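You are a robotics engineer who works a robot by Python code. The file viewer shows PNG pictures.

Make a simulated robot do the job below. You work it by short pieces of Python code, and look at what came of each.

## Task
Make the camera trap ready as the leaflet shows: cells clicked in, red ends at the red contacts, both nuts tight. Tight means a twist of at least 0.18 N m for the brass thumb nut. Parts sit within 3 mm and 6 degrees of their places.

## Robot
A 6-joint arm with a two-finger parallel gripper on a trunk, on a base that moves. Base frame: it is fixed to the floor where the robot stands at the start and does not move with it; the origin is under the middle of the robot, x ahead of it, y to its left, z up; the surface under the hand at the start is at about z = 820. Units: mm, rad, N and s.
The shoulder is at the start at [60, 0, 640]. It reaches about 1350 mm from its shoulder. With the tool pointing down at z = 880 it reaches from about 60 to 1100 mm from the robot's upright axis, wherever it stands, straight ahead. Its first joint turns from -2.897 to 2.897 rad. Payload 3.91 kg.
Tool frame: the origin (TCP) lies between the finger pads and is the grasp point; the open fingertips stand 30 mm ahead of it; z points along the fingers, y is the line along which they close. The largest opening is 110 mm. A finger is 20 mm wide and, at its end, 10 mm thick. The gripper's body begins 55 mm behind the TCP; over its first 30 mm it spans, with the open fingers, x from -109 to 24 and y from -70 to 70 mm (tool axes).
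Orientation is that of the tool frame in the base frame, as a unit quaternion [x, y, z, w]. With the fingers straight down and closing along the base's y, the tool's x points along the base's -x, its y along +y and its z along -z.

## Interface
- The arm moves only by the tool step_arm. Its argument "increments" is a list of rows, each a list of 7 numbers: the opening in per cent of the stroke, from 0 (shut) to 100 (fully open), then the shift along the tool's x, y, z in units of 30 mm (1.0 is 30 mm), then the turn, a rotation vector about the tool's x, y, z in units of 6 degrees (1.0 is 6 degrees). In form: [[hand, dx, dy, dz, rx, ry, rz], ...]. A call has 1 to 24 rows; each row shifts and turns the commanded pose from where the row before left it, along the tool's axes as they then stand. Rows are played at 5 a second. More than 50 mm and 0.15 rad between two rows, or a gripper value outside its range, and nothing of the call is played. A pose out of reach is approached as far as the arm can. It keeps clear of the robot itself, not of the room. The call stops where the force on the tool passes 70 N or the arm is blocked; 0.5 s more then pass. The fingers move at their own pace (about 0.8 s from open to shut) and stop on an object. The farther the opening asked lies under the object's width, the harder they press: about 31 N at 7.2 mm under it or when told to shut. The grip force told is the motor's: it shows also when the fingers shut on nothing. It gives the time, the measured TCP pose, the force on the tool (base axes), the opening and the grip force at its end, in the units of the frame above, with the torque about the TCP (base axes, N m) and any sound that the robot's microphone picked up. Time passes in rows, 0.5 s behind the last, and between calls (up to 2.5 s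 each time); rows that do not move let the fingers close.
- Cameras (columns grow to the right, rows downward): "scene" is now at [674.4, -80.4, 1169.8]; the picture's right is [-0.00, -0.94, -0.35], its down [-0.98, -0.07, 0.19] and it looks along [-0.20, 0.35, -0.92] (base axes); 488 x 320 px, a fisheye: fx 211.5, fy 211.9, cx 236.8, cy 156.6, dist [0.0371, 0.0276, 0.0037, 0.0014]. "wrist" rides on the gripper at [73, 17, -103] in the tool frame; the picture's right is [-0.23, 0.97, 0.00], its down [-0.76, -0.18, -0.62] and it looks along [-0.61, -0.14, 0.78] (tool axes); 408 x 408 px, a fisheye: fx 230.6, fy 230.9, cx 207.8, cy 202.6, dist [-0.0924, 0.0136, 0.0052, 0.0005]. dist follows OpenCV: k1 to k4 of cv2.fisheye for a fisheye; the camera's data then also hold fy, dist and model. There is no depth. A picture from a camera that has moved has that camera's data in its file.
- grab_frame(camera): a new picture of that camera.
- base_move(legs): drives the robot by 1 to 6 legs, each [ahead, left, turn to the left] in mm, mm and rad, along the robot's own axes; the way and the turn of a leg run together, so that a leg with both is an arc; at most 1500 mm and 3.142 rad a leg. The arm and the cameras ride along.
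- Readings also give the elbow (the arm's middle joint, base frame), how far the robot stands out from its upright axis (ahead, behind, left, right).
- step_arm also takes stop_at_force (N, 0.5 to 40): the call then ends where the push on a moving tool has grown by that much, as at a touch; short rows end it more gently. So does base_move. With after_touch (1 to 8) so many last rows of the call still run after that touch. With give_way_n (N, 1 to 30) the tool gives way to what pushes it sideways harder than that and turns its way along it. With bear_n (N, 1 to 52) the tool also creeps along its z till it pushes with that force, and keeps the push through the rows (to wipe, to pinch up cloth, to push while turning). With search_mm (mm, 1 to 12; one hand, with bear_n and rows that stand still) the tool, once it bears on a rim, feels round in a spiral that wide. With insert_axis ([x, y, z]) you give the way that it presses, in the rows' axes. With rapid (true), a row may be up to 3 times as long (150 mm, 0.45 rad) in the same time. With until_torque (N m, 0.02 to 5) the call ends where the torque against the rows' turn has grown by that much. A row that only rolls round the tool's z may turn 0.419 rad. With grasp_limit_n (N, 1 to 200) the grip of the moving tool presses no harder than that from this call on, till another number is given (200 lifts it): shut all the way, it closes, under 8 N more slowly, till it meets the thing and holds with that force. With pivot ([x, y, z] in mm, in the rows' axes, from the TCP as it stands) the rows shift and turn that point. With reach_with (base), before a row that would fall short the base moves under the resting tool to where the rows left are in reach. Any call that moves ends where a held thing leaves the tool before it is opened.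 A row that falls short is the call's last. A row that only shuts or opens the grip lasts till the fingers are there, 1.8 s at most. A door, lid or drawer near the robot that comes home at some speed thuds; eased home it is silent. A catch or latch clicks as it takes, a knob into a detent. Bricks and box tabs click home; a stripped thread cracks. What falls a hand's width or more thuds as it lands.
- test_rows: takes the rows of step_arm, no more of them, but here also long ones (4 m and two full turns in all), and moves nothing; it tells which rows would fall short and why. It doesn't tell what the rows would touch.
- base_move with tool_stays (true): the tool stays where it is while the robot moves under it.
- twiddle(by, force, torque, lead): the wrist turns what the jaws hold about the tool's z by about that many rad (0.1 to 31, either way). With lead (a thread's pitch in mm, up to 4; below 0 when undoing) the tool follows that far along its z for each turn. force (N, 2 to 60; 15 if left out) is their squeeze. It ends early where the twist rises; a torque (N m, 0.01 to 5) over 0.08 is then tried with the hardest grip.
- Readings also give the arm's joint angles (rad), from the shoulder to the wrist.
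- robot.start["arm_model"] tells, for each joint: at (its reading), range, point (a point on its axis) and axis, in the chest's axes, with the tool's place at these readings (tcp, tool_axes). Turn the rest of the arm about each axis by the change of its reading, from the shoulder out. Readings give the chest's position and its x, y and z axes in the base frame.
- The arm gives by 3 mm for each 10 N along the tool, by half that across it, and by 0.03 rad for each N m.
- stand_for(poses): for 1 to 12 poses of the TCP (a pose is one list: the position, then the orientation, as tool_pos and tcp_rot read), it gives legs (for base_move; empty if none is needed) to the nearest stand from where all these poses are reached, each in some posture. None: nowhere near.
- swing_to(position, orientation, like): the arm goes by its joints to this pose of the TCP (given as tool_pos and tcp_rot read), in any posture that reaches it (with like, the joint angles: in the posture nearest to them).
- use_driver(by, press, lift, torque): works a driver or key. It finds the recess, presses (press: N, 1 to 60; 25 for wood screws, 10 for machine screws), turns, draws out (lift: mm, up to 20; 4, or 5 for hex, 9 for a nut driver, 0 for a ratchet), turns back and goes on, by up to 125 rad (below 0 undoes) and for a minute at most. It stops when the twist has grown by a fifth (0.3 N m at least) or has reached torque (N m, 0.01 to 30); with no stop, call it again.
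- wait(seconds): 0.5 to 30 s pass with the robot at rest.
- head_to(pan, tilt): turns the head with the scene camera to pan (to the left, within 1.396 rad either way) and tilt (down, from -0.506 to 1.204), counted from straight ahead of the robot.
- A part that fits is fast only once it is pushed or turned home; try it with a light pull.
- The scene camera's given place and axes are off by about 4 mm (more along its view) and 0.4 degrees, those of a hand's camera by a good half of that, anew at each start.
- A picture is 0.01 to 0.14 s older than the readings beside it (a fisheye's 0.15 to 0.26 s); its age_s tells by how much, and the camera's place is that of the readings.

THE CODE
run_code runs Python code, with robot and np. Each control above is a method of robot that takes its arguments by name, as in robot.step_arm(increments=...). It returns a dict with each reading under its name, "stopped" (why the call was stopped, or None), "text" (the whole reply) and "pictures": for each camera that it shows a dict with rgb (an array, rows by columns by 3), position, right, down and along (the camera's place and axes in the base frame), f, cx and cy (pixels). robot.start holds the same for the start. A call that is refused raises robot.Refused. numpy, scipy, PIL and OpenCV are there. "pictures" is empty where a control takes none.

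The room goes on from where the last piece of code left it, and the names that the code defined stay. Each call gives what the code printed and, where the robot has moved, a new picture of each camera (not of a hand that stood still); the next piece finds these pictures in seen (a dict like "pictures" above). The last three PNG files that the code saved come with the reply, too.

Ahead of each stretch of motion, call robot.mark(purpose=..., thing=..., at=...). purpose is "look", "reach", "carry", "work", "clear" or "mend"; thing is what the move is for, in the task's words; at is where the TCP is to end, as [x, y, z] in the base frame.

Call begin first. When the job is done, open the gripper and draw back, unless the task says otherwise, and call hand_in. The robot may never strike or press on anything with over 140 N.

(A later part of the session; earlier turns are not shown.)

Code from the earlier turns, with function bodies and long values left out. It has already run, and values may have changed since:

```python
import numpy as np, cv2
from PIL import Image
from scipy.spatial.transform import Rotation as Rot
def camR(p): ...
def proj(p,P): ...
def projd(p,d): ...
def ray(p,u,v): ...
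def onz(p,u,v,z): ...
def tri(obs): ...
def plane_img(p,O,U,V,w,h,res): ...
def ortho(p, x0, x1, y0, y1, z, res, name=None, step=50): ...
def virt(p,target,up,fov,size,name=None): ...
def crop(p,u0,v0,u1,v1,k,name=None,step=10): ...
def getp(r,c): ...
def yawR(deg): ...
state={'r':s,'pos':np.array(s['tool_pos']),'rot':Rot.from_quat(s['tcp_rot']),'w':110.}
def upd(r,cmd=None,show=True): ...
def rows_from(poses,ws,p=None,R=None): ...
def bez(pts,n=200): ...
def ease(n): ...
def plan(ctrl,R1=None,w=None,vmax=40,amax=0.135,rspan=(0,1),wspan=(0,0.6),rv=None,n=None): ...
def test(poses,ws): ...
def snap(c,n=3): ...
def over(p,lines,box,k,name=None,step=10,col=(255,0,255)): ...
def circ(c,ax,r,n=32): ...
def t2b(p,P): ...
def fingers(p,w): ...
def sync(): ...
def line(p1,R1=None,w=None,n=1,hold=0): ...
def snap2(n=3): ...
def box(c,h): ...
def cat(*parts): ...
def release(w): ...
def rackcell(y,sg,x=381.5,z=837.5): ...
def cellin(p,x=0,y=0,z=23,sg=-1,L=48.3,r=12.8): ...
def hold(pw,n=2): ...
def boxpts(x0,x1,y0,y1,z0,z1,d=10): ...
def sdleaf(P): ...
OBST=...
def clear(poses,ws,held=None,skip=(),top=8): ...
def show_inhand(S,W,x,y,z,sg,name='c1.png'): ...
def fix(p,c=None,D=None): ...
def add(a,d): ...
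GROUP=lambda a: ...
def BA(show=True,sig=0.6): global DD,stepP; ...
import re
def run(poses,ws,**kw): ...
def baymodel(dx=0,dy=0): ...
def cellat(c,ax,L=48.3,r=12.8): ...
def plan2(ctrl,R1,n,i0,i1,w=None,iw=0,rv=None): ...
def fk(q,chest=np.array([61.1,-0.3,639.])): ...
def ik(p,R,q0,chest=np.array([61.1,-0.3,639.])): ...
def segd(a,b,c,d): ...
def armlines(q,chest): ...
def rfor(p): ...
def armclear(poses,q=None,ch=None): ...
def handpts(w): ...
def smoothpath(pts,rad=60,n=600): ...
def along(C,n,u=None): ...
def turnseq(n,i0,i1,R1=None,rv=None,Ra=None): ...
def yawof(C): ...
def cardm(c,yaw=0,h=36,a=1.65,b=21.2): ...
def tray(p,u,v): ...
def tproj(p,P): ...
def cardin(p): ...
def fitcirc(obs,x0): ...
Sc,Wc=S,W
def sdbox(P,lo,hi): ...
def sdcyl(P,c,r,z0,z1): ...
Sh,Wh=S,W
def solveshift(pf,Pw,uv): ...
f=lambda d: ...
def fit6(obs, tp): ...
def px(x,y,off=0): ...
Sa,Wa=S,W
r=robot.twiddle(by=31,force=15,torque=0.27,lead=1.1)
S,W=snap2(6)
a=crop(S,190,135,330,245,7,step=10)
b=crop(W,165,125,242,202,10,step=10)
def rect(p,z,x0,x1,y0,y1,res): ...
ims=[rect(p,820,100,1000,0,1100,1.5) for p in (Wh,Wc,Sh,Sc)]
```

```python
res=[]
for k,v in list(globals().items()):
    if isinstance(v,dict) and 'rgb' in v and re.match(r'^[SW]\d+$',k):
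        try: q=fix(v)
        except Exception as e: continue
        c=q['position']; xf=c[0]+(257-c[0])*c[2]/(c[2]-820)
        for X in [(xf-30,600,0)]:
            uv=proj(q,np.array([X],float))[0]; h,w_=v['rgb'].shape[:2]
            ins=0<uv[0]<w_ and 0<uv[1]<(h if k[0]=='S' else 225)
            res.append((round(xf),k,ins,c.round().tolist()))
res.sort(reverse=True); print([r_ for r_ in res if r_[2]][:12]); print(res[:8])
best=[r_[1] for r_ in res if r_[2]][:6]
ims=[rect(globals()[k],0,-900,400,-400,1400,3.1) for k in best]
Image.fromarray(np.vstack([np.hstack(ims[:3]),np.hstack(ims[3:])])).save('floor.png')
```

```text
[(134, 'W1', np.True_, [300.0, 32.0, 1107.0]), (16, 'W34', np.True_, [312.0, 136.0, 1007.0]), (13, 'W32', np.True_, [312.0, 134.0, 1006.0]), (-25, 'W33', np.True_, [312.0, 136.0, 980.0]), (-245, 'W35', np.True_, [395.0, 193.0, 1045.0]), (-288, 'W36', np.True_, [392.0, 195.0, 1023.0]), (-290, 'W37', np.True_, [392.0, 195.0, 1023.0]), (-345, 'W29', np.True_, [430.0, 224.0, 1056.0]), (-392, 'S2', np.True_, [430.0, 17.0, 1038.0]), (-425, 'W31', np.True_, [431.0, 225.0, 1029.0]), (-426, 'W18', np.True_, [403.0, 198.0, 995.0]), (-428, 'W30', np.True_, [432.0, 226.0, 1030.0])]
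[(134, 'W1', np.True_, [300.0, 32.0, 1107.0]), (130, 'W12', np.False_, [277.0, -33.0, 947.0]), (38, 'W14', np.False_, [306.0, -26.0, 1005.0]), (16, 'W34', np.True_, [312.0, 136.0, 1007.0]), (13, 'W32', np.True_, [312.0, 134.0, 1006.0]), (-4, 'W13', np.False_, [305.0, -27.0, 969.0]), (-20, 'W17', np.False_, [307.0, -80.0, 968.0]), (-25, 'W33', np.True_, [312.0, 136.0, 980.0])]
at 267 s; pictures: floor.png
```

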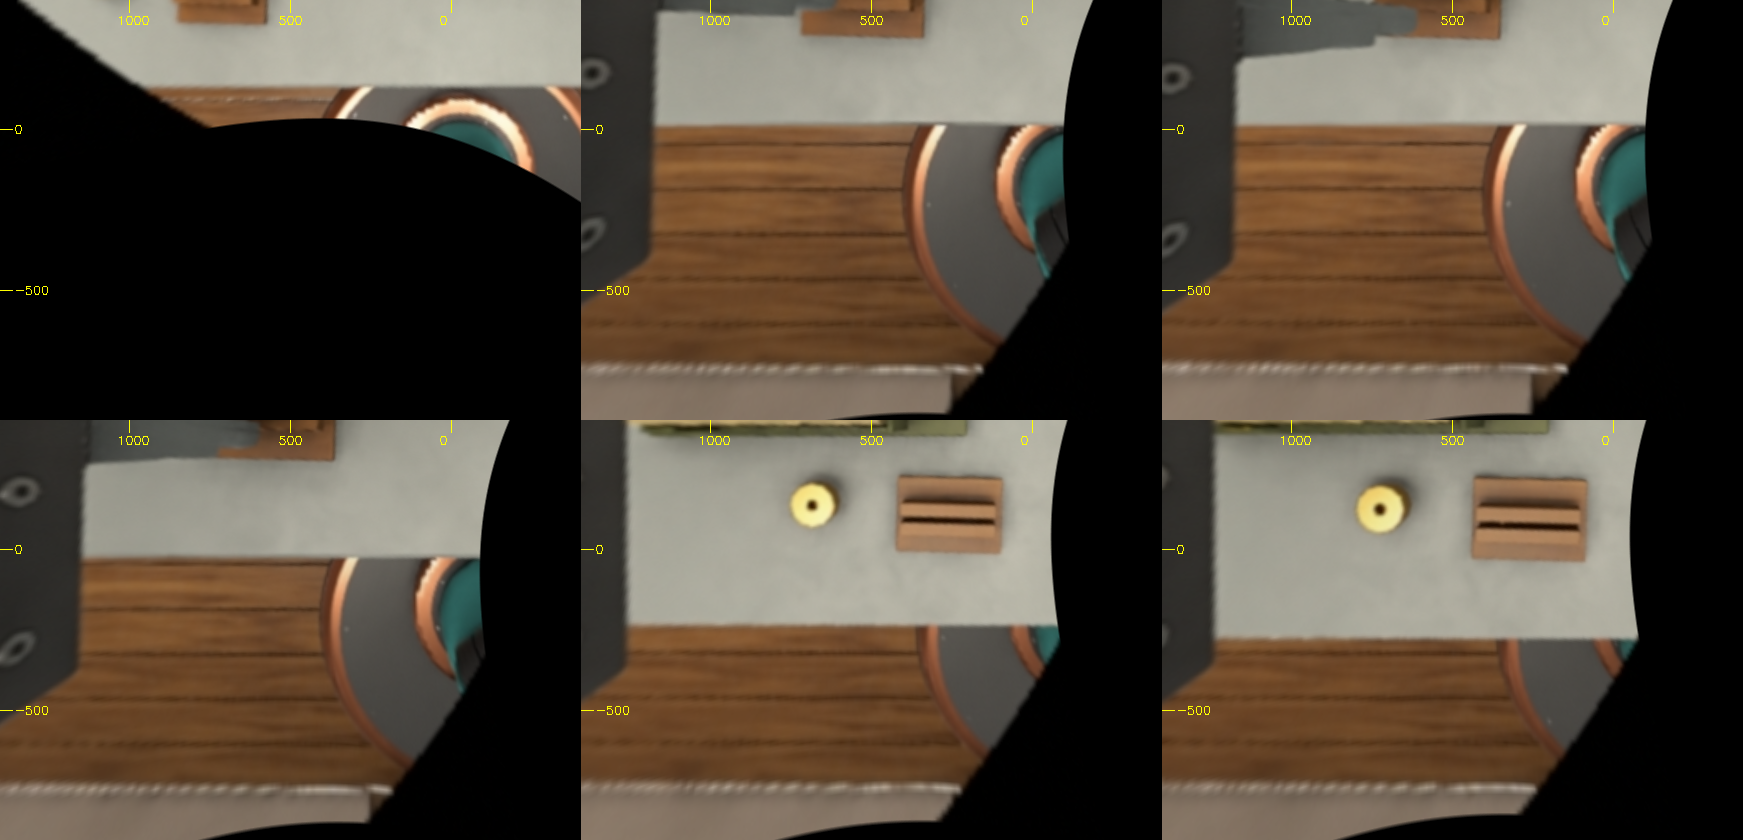

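```python
def leanR(yaw,lean):
    # head points to 'yaw'; wrist leans to the wrist camera's side by 'lean'
    return yawR(yaw)*Rot.from_euler('y',-lean,degrees=True)
Rt=leanR(-90,30); print(Rt.apply([0,0,1]).round(2),Rt.apply([1,0,0]).round(2))
def sdseg(P,a,b):
    a=np.array(a,float);b=np.array(b,float); t=np.clip((P-a)@(b-a)/((b-a)@(b-a)),0,1); return np.linalg.norm(P-a-t[:,None]*(b-a),axis=1)
def sdpanel(P):
    x0=np.interp(P[:,1],[-237,184.5],[464.6,487.3]); n=(P[:,0]-x0)*0.866-(P[:,2]-821)*0.5
    d=np.stack([-n,n-6,P[:,1]-185,-240-P[:,1],P[:,2]-1085],1)
    return np.linalg.norm(np.maximum(d,0),axis=1)+np.minimum(d.max(1),0)
def sdgus(P):
    n=(P[:,0]-482)*0.866-(P[:,2]-821)*0.5; yb=87-(P[:,0]-663)*0.054
    d=np.stack([-n,np.abs(P[:,1]-yb)-3,(P[:,0]-666)*0.994+(P[:,2]-821)*0.11,P[:,2]-1085],1)
    return np.linalg.norm(np.maximum(d,0),axis=1)+np.minimum(d.max(1),0)
OB0=dict(OBST); OBST.pop('leaf')
OBST['panel']=sdpanel; OBST['gusset']=sdgus
OBST['foot']=lambda P: sdbox(P,(480,-240,815),(677,172,823))
OBST['nut1']=lambda P: sdcyl(P,(449,210.5),14,912,928)
OBST['tray']=lambda P: sdbox(P,(315,480,820),(510,640,870))
OBST['leaf2']=lambda P: sdbox(P,(625,550,820),(820,1000,1090))
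OBST['tall']=lambda P: sdcyl(P,(400,745),60,820,1200)
N2=np.array([703.5,93.7,833.5])
def grip2(yaw,lean):
    R=leanR(yaw,lean); u=-R.apply([0,0,1]); u[2]=0; u/=np.linalg.norm(u)
    C=np.r_[N2[:2]-4.5*u[:2],823.5+10*np.sin(np.radians(lean))]
    return C-30*R.apply([0,0,1]),R
sv=dict(state); q0=np.array(state['r']['joint angles'])
for by in (450,550,650):
  for yaw in (-105,-90,-75):
    for lean in (26,32):
        p,R=grip2(yaw,lean); ch=np.array([-80+61,by,638.5])
        print(by,yaw,lean,end=' '); armclear([(p,R)],q=np.array([0.4,0.2,0,1.5,0.3,1.2,1.5]),ch=ch)
for yaw in (-105,-90,-75):
    for lean in (26,32):
        p,R=grip2(yaw,lean); state['pos'],state['rot']=p,R; print(yaw,lean,end=' '); clear([(p,R)],[36],top=7)
state.update(sv)
```

```text
[ 0.   -0.5  -0.87] [-0.    0.87 -0.5 ]
450 -105 26 arm axis to leaflet [36] upper arm x max 63 joint margin 0.76 q [ 0.34  0.38  0.    1.52 -0.48  1.24  1.66]
450 -105 32 arm axis to leaflet [56] upper arm x max 64 joint margin 0.76 q [ 0.31  0.38  0.    1.54 -0.59  1.25  1.72]
450 -90 26 arm axis to leaflet [32] upper arm x max 54 joint margin 0.90 q [ 0.34  0.34  0.    1.59 -0.48  1.11  1.42]
450 -90 32 arm axis to leaflet [52] upper arm x max 54 joint margin 0.92 q [ 0.32  0.33  0.    1.62 -0.61  1.09  1.51]
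450 -75 26 arm axis to leaflet [22] upper arm x max 46 joint margin 0.93 q [ 0.36  0.3   0.    1.64 -0.45  0.98  1.16]
450 -75 32 arm axis to leaflet [41] upper arm x max 44 joint margin 0.89 q [ 0.33  0.29  0.    1.68 -0.58  0.93  1.27]
550 -105 26 arm axis to leaflet [46] upper arm x max 73 joint margin 0.78 q [ 0.45  0.44  0.    1.43 -0.48  1.22  1.54]
550 -105 32 arm axis to leaflet [67] upper arm x max 73 joint margin 0.79 q [ 0.42  0.44  0.    1.45 -0.59  1.22  1.61]
550 -90 26 arm axis to leaflet [40] upper arm x max 63 joint margin 0.92 q [ 0.46  0.4   0.    1.49 -0.46  1.09  1.3 ]
550 -90 32 arm axis to leaflet [60] upper arm x max 62 joint margin 0.96 q [ 0.43  0.39  0.    1.53 -0.59  1.05  1.39]
550 -75 26 arm axis to leaflet [28] upper arm x max 56 joint margin 1.02 q [ 0.48  0.37  0.    1.54 -0.41  0.96  1.02]
550 -75 32 arm axis to leaflet [46] upper arm x max 53 joint margin 0.97 q [ 0.46  0.35  0.    1.59 -0.54  0.89  1.13]
650 -105 26 arm axis to leaflet [56] upper arm x max 86 joint margin 0.78 q [ 0.55  0.53  0.    1.29 -0.46  1.22  1.42]
650 -105 32 arm axis to leaflet [76] upper arm x max 86 joint margin 0.81 q [ 0.53  0.52  0.    1.32 -0.58  1.2   1.49]
650 -90 26 arm axis to leaflet [47] upper arm x max 76 joint margin 0.92 q [ 0.56  0.49  0.    1.36 -0.43  1.08  1.17]
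650 -90 32 arm axis to leaflet [67] upper arm x max 74 joint margin 0.98 q [ 0.54  0.47  0.    1.4  -0.56  1.03  1.26]
650 -75 26 arm axis to leaflet [34] upper arm x max 67 joint margin 1.05 q [ 0.58  0.45  0.    1.41 -0.36  0.96  0.89]
650 -75 32 arm axis to leaflet [51] upper arm x max 64 joint margin 1.10 q [ 0.57  0.43  0.    1.47 -0.49  0.88  0.99]
-105 26 clearance: fing/foot 1@0, fing/table 4@0, fing/gusset 8@0, head/gusset 17@0, body/gusset 26@0, body/panel 53@0, head/panel 55@0
-105 32 clearance: fing/foot 1@0, fing/table 4@0, fing/gusset 8@0, head/gusset 18@0, body/gusset 35@0, wcam/table 49@0, head/panel 57@0
-90 26 clearance: fing/foot 0@0, fing/table 4@0, fing/gusset 5@0, body/gusset 11@0, head/gusset 21@0, body/panel 38@0, head/panel 62@0
-90 32 clearance: fing/foot 1@0, fing/table 4@0, fing/gusset 6@0, body/gusset 21@0, head/gusset 21@0, body/panel 40@0, wcam/table 49@0
-75 26 clearance: body/gusset -3@0, fing/foot 0@0, fing/table 4@0, fing/gusset 4@0, head/gusset 19@0, body/panel 24@0, wcam/table 62@0
-75 32 clearance: fing/foot 0@0, body/gusset 2@0, fing/table 4@0, fing/gusset 4@0, head/gusset 20@0, body/panel 22@0, wcam/table 49@0
at 267 s; pictures: none, as the robot has not moved
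```

```python
sv=dict(state)
Rg=leanR(-105,32); pg,_=grip2(-105,32); zt=Rg.apply([0,0,1]); print(pg.round(1),zt.round(2))
p0=state['pos'].copy()
pA=plan([p0+[0,0,60],p0+[10,20,90],(540,290,1040),(640,310,1000)],Rg,w=37,vmax=35,rspan=(0.25,1),wspan=(0.3,1))
print(np.array([p for p,R in pA[0]]).round())
clear(*pA,skip=('nut1','stud1')); clear(pA[0][:3],pA[1][:3]); q=armclear(pA[0]); test(*pA)
for b in [(-40,20),(-80,60),(-80,200),(-80,350),(-80,550)]:
    q=armclear([pA[0][-1]],q=q,ch=np.array([b[0]+61,b[1],638.5]))
state['pos'],state['rot']=pA[0][-1]; state['w']=37
pB=plan([(720,290,975),pg-zt*130,pg-zt*45],vmax=35)
print(np.array([p for p,R in pB[0]]).round())
clear(*pB); armclear(pB[0]+[(pg,Rg)],q=q,ch=np.array([-19,550,638.5]))
state.update(sv)
```

```text
[706.4 104.7 854.2] [-0.14 -0.51 -0.85]
[[ 449.  211.  958.]
 [ 451.  214.  981.]
 [ 464.  226. 1008.]
 [ 488.  245. 1023.]
 [ 517.  263. 1027.]
 [ 548.  279. 1025.]
 [ 579.  292. 1019.]
 [ 609.  302. 1011.]
 [ 630.  308. 1004.]
 [ 640.  310. 1000.]]
clearance: fing/tabs 9@0, fing/cover 10@0, head/panel 49@7, fing/hood 52@1, fing/panel 59@0, body/panel 64@0, head/tabs 76@0, wcam/leaf2 82@9
clearance: fing/nut1 7@0, fing/tabs 9@0, fing/cover 10@0, fing/stud1 18@0, fing/hood 52@1, fing/panel 59@0, head/nut1 62@0, body/panel 64@0
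arm axis to leaflet [154, 164, 169, 164, 157, 153, 155, 163, 172, 177] upper arm x max 110 joint margin 0.15 q [-0.6   0.25  0.    1.46 -0.37  1.86  2.4 ]
every row is in reach
arm axis to leaflet [177] upper arm x max 78 joint margin 0.16 q [-0.55  0.29  0.    1.41 -0.39  1.85  2.35]
arm axis to leaflet [177] upper arm x max 45 joint margin 0.17 q [-0.47  0.31  0.    1.37 -0.42  1.83  2.28]
arm axis to leaflet [177] upper arm x max 32 joint margin 0.28 q [-0.3   0.22  0.    1.5  -0.47  1.73  2.13]
arm axis to leaflet [177] upper arm x max 24 joint margin 0.39 q [-0.09  0.17  0.    1.57 -0.52  1.62  1.96]
arm axis to leaflet [177] upper arm x max 27 joint margin 0.53 q [ 0.19  0.19  0.    1.54 -0.56  1.47  1.71]
[[651. 307. 997.]
 [671. 295. 989.]
 [693. 270. 979.]
 [707. 240. 969.]
 [715. 209. 956.]
 [717. 178. 940.]
 [717. 151. 920.]
 [714. 134. 902.]
 [713. 128. 892.]]
clearance: head/panel 17@4, head/gusset 24@8, fing/gusset 29@8, fing/foot 39@8, fing/table 42@8, body/panel 43@6, wcam/rail 59@8, body/gusset 60@8
arm axis to leaflet [175, 168, 154, 138, 125, 118, 108, 90, 84, 67] upper arm x max 73 joint margin 0.53 q [ 0.42  0.44  0.    1.45 -0.59  1.22  1.61]
at 267 s; pictures: scene, wrist
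```

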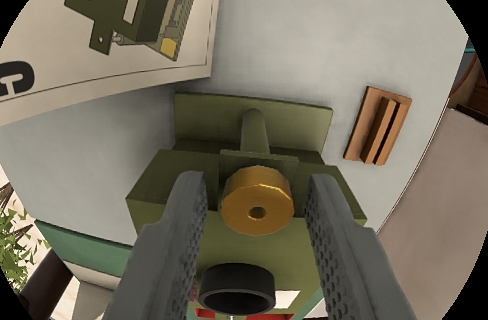

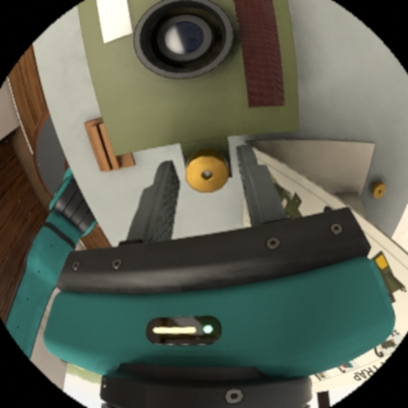

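```python
p0=state['pos'].copy()
pA=plan([p0+[0,0,60],p0+[10,20,90],(545,290,1040),(650,315,975)],leanR(-105,20),w=37,vmax=35,rspan=(0.25,1),wspan=(0.3,1))
clear(*pA,skip=('nut1','stud1')); armclear(pA[0])
robot.mark(purpose="clear",thing="brass thumb nut (first)",at=[464,226,1008])
r=run(pA[0][:3],pA[1][:3]) if False else None
robot.mark(purpose="reach",thing="brass thumb nut (second)",at=[706,105,854])
r=run(*pA)
if not r['stopped']:
    r=robot.base_move(legs=[[-80,70,0],[0,480,0]],tool_stays=True); upd(r); print(r['text'])
S,W=snap2(4); Sf,Wf=fix(S),fix(W)
Image.fromarray(cv2.resize(S['rgb'],None,fx=3,fy=3,interpolation=cv2.INTER_CUBIC)).save('s.png')
Image.fromarray(cv2.resize(W['rgb'],None,fx=3,fy=3,interpolation=cv2.INTER_CUBIC)).save('w.png')
```

```text
clearance: fing/tabs 9@0, fing/cover 10@0, head/panel 31@8, fing/hood 52@1, fing/panel 59@0, body/panel 64@0, head/tabs 76@0, body/hood 82@0
arm axis to leaflet [154, 162, 169, 163, 153, 145, 141, 144, 152, 160, 165] upper arm x max 106 joint margin 0.34 q [-0.56  0.22  0.    1.52 -0.23  1.67  2.4 ]
t 269.7 pos [649.1, 317.0, 974.9] ypr [-104.82  -19.84    0.28] F [-0.6, 0.2, -0.5] T [0.01, 0.01, -0.04] w 37.2 g 0.2 stop: None
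   > joints allow a turn about the tool's z of: [0.524, -5.411]
t 282.4 pos [649.0, 329.7, 976.3] ypr [-104.73  -19.83    0.27] F [-0.4, 0.3, 0.0] T [0.01, 0.0, 0.01] w 37.2 g 0.0 stop: None
t: 282.4
tool_pos: [649.0, 329.7, 976.3]
tcp_rot: [0.78, 0.602, -0.135, 0.107]
wrist_force: [-0.4, 0.3, 0.0]
wrist_torque: [0.01, 0.0, 0.01]
gripper_width: 37.2
grip_force: 0.0
joint angles: [0.237, 0.183, 0.0, 1.55, -0.349, 1.417, 1.648]
elbow: [128.2, 526.8, 1213.5]
robot x, y, heading: [-79.4, 561.6, 0.003]
stands out: [799.0, 305.0, 305.0, 310.0]
chest position: [-18.1, 560.7, 638.4]
chest axes: [[1.0, 0.0026, -0.0038], [-0.0026, 1.0, 0.0008], [0.0038, -0.0008, 1.0]]
head pan, tilt: [0.051, 0.543]
tool est [650.  329.5 975. ] dev [[-0.5, -1.0, -1.3], [0.1, -0.2, 0.4], [0.4, 1.2, 0.9]] cmd [649.  329.7 976.3]
at 282 s; pictures: scene, wrist, s.png, w.png
```

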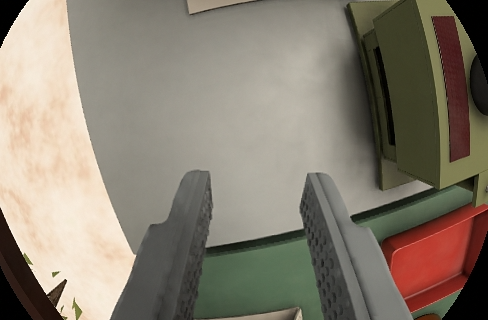

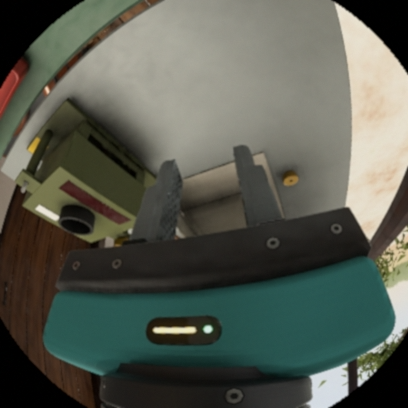

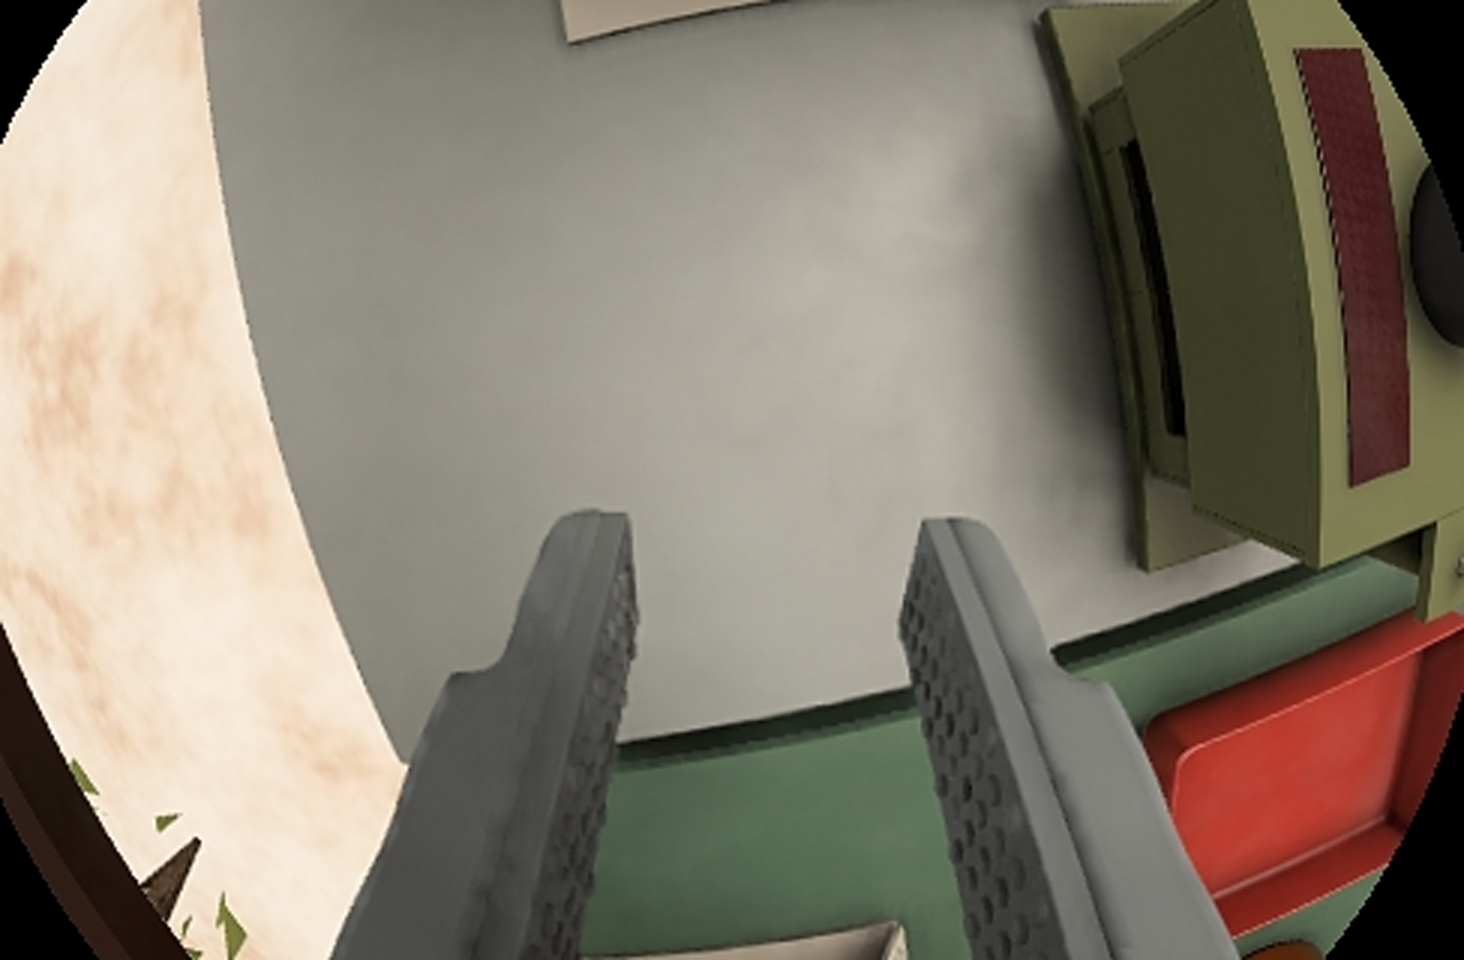

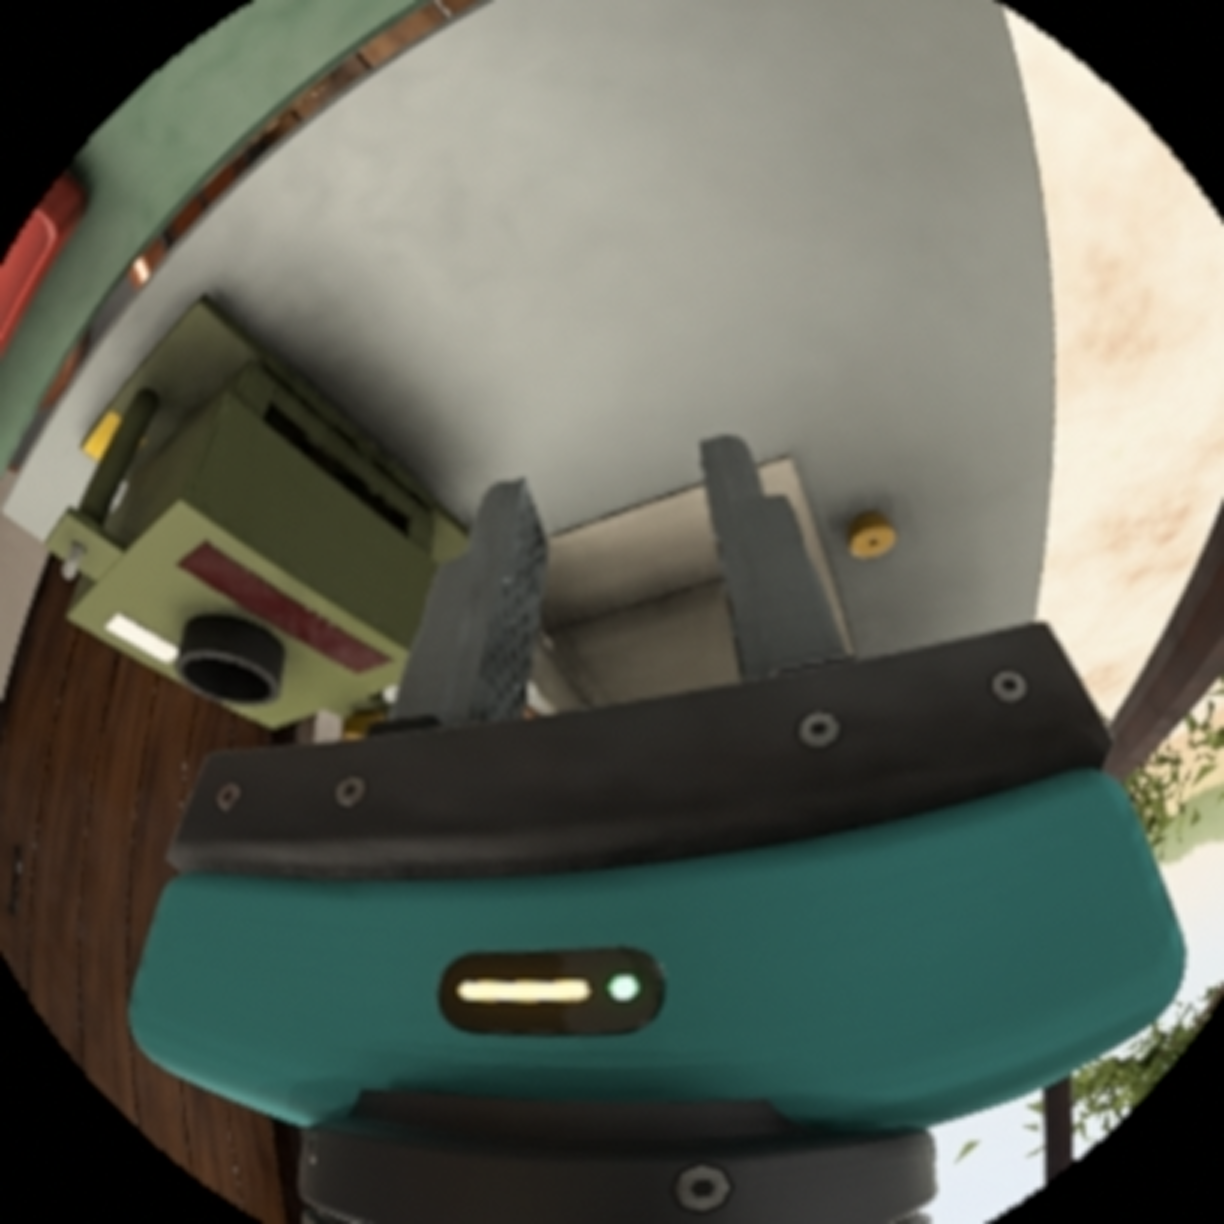

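```python
a=crop(S,190,155,330,200,10,step=5); b=crop(Sh,190,155,330,200,10,step=5)
Image.fromarray(np.vstack([a,b])).save('z.png')
L=[[(386,227,912),(513,227,912),(513,368,912),(386,368,912),(386,227,912)],circ((703.5,93.7,833.5),(0,0,1),13.6),[(480,180,822),(680,170,822),(656,-247,822)],[(448.6,386.5,925)],[(482,97,822),(663,87,822),(634,87,1083)]]
over(W,L,(0,90,340,260),5,'z2.png',step=20)
```

```text
at 282 s; pictures: z.png, z2.png
```

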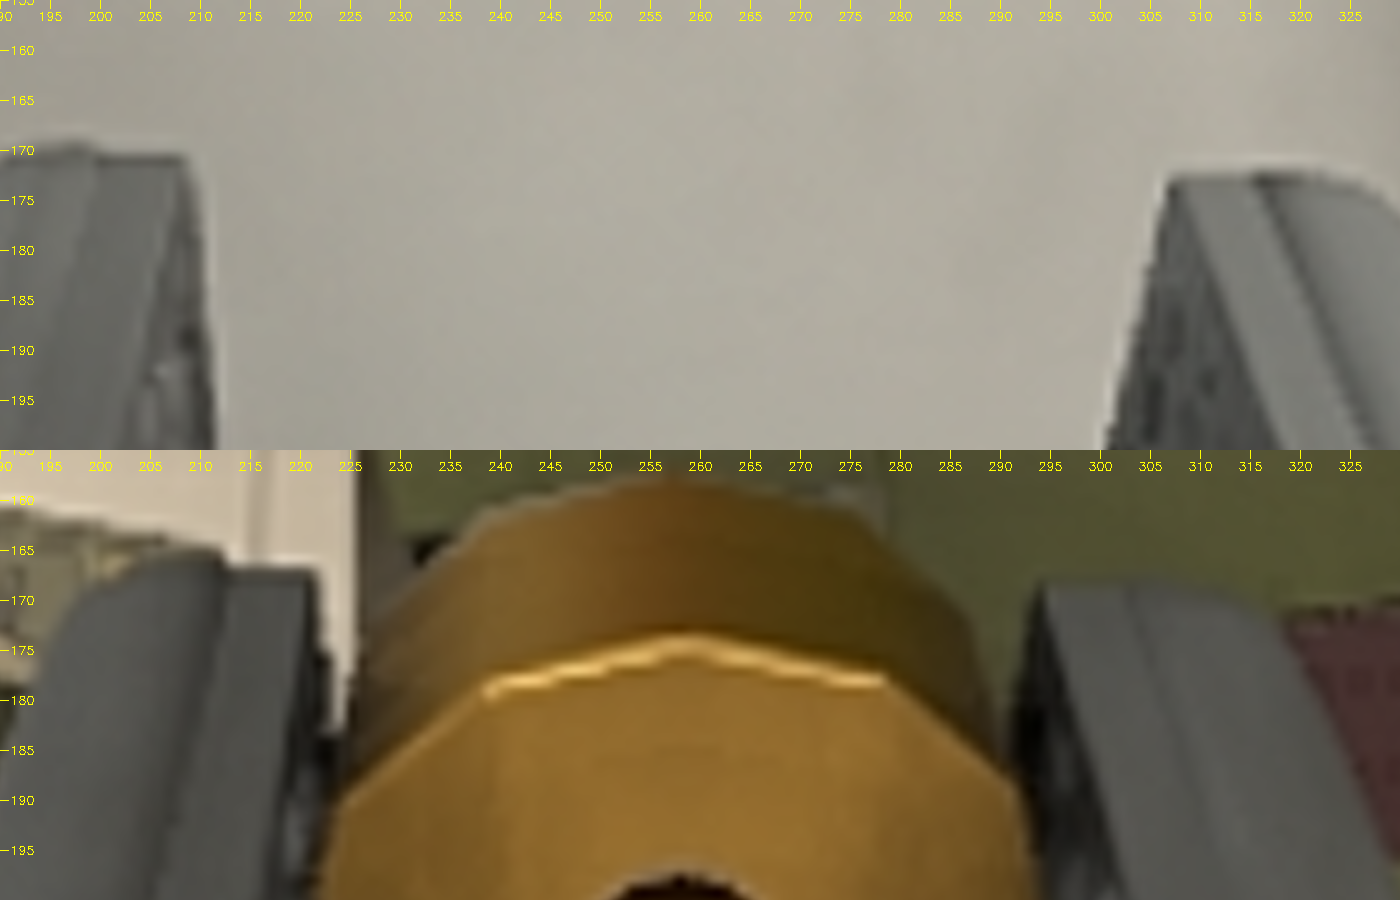

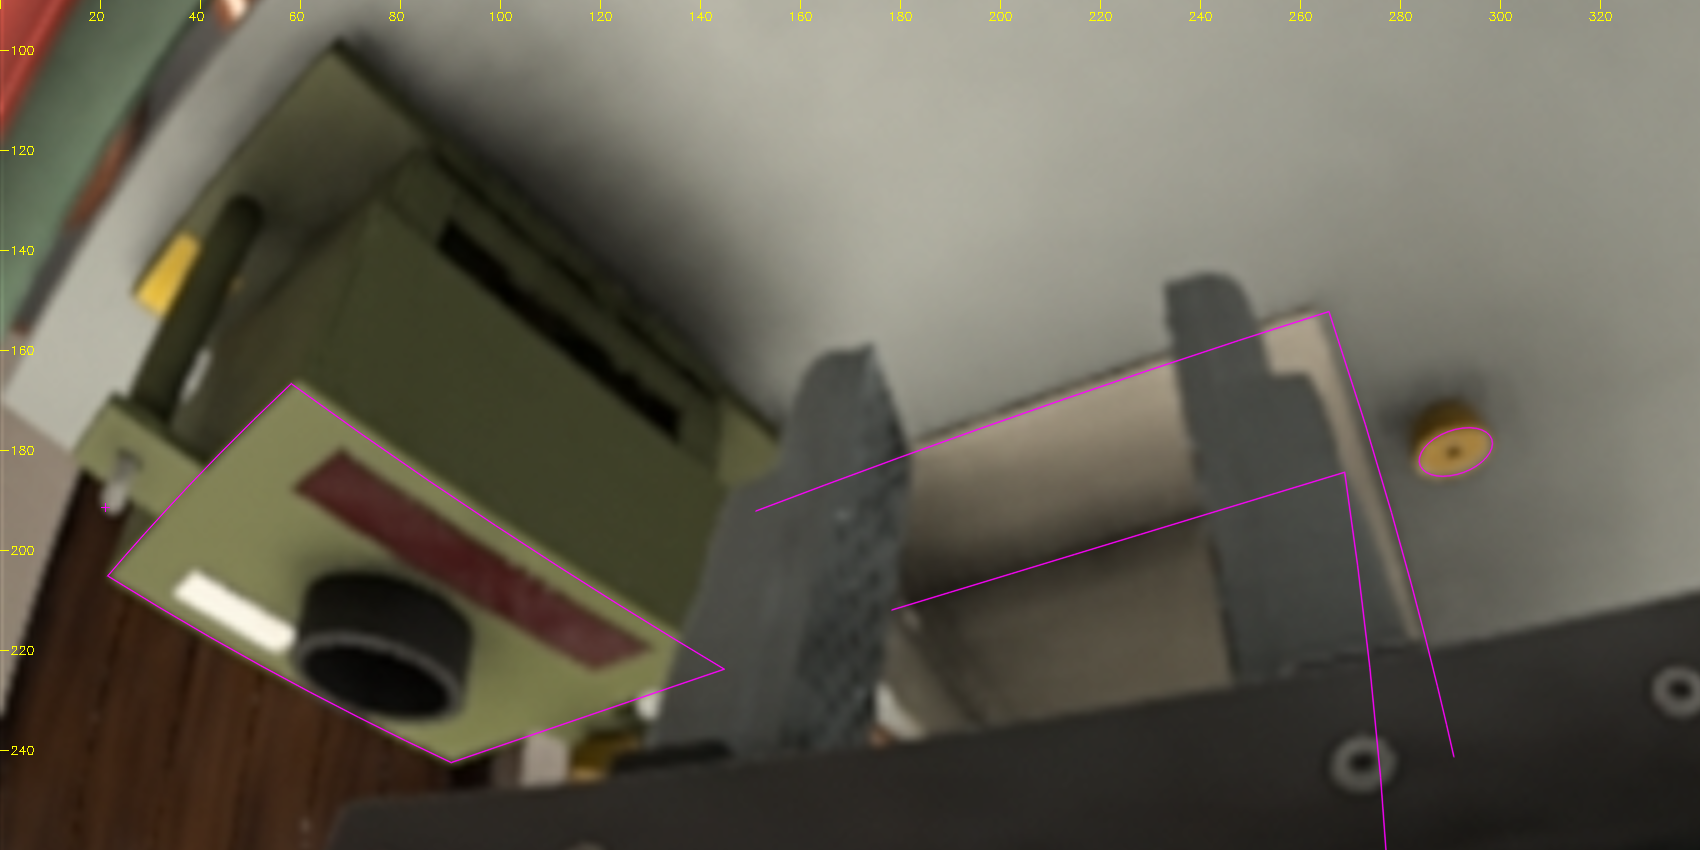

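```python
def nod(p,du,dv):
    M=camR(p)@Rot.from_rotvec([dv/211.9,-du/211.5,0]).as_matrix(); p['right'],p['down'],p['along']=M.T; return p
pB=plan([(725,290,930),pg-zt*90+[8,25,-10],pg-zt*45+[1,0,0]],Rg,vmax=35,rspan=(0,0.6),w=37)
print(np.array([p for p,R in pB[0]]).round())
clear(*pB); armclear(pB[0]+[(pg,Rg)]); test(*pB)
```

```text
[[658. 325. 971.]
 [675. 311. 960.]
 [694. 286. 947.]
 [708. 257. 935.]
 [716. 225. 926.]
 [720. 193. 916.]
 [719. 160. 906.]
 [716. 138. 898.]
 [714. 128. 892.]]
clearance: head/gusset 25@8, fing/gusset 30@8, head/panel 31@5, fing/foot 39@8, fing/table 42@8, body/panel 50@8, wcam/rail 55@6, body/rail 56@6
arm axis to leaflet [177, 173, 165, 155, 147, 136, 115, 94, 85, 68] upper arm x max 75 joint margin 0.59 q [ 0.44  0.45  0.    1.44 -0.59  1.21  1.6 ]
every row is in reach
at 282 s; pictures: scene, wrist
```

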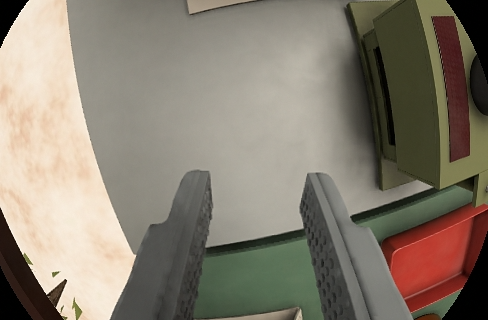

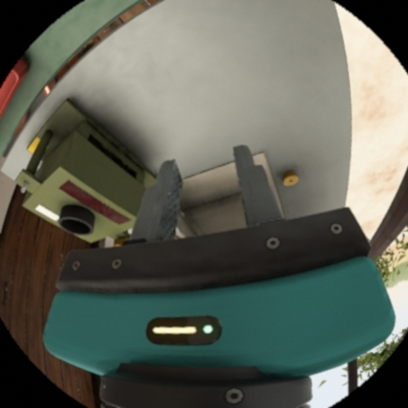

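```python
wide=boxpts(-109,-24,-70,70,-130,-60)
pB=plan([(740,300,915),pg-zt*90+[28,30,-35],pg-zt*55+[2,0,-6]],Rg,vmax=35,rspan=(0,0.6),w=37)
print(np.array([p for p,R in pB[0]]).round())
clear(*pB,held=wide); armclear(pB[0]+[(pg,Rg)])
r=run(*hold(pB,2))
S,W=snap2(6)
Image.fromarray(cv2.resize(S['rgb'],None,fx=3,fy=3,interpolation=cv2.INTER_CUBIC)).save('s.png')
Image.fromarray(cv2.resize(W['rgb'],None,fx=3,fy=3,interpolation=cv2.INTER_CUBIC)).save('w.png')
```

```text
[[657. 327. 971.]
 [673. 319. 960.]
 [694. 302. 944.]
 [712. 280. 930.]
 [724. 253. 918.]
 [731. 223. 908.]
 [732. 192. 901.]
 [728. 162. 897.]
 [721. 142. 895.]
 [716. 133. 895.]]
clearance: held/gusset -1@9, held/panel 10@9, head/gusset 28@9, fing/gusset 35@9, wcam/rail 41@6, fing/foot 42@9, body/rail 42@6, head/panel 44@9
arm axis to leaflet [179, 179, 178, 175, 170, 164, 145, 118, 99, 90, 68] upper arm x max 75 joint margin 0.59 q [ 0.44  0.45  0.    1.44 -0.59  1.21  1.6 ]
t 285.5 pos [717.1, 130.8, 895.5] ypr [-1.0471e+02 -3.1960e+01 -2.0000e-02] F [0.5, 0.0, 0.6] T [-0.05, 0.05, 0.02] w 37.2 g 0.0 stop: None
   > mean force: [-0.36, -0.15, -0.12]
   > joints allow a turn about the tool's z of: [1.396, -4.538]
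tool est [717.3 130.9 895.1] dev [[-0.4, -0.2, -0.2], [-0.2, -0.4, 0.5], [0.6, 0.6, -0.3]] cmd [716.  132.9 894.9]
at 286 s; pictures: scene, wrist, s.png, w.png
```

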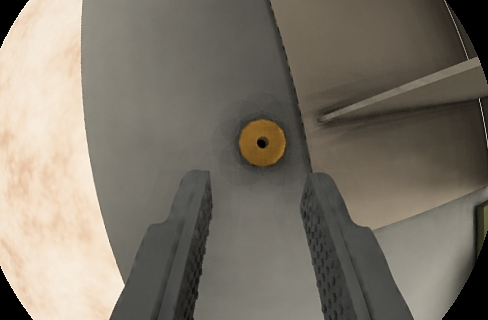

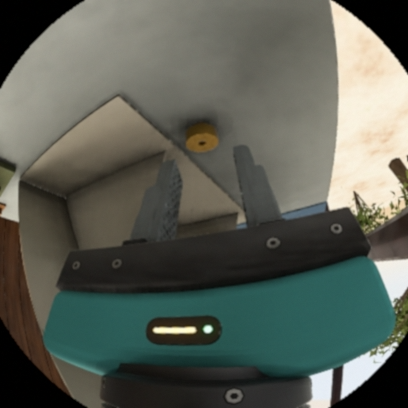

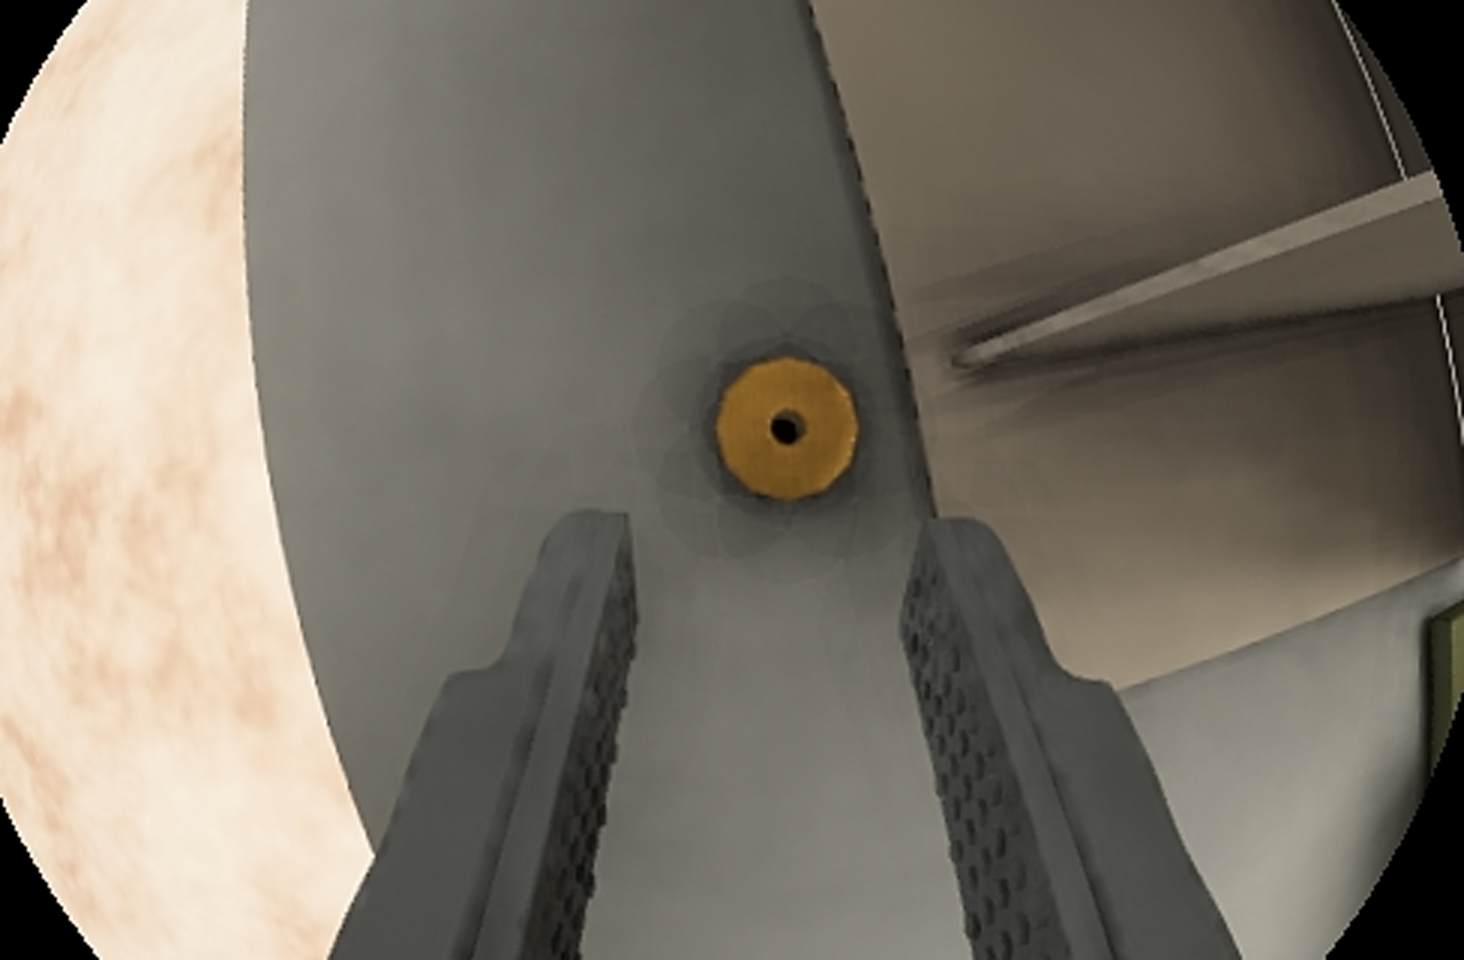

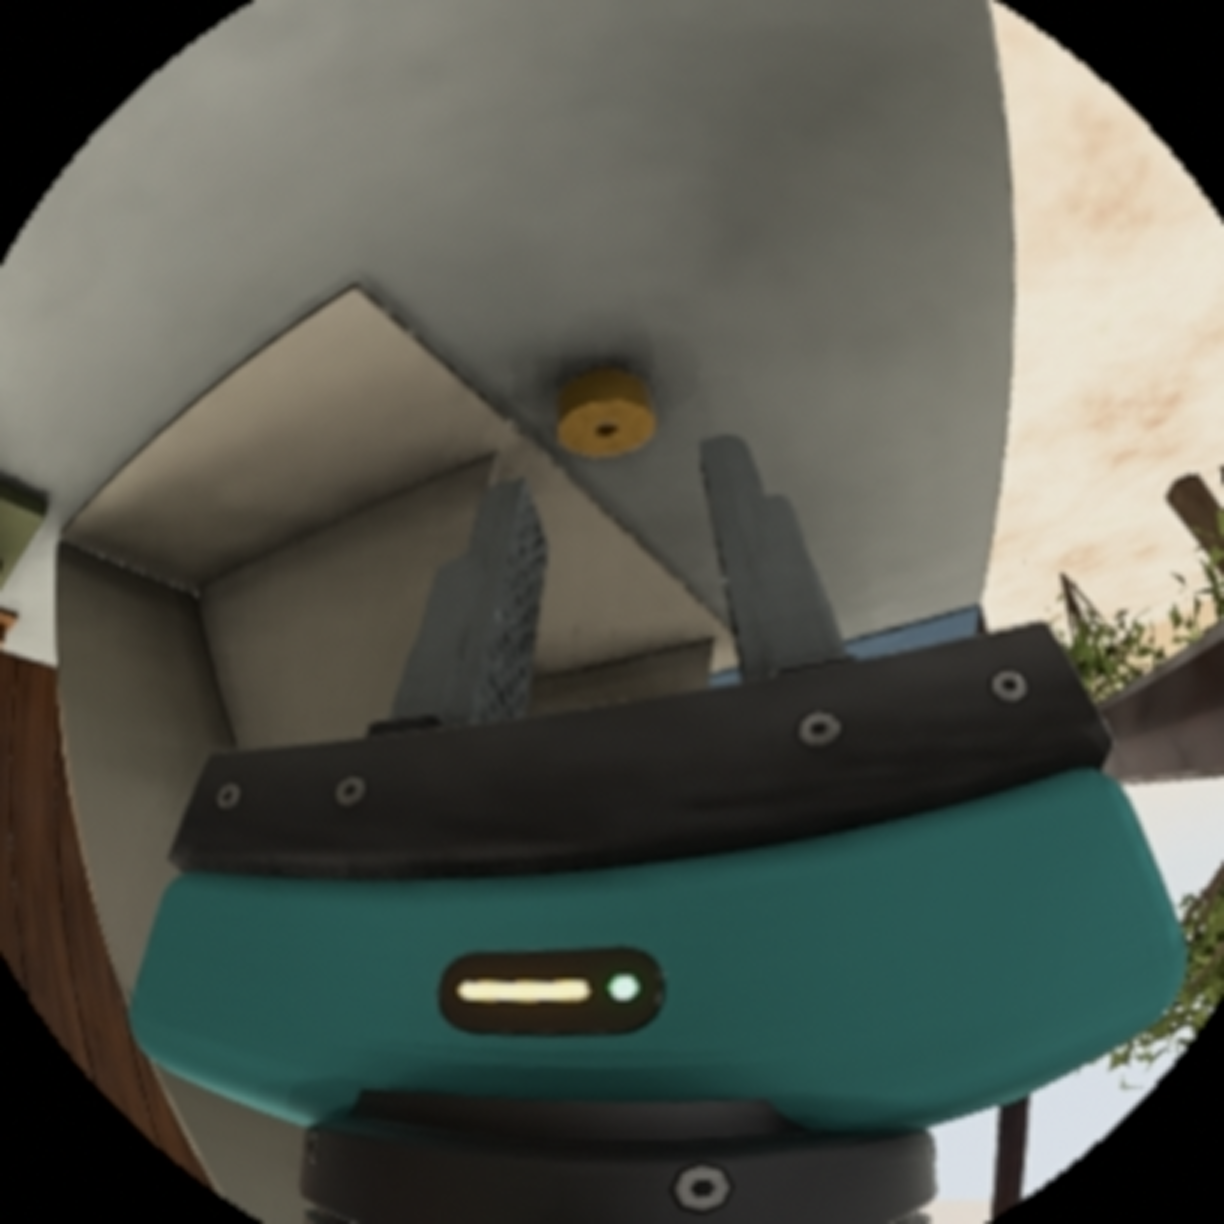

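```python
a=crop(S,232,113,292,173,12,step=5); b=crop(W,178,116,226,164,15,step=5)
Image.fromarray(np.hstack([a,b])).save('z.png')
a=crop(S,190,105,340,200,10,step=5); Image.fromarray(a).save('z2.png')
```

```text
at 286 s; pictures: z.png, z2.png
```

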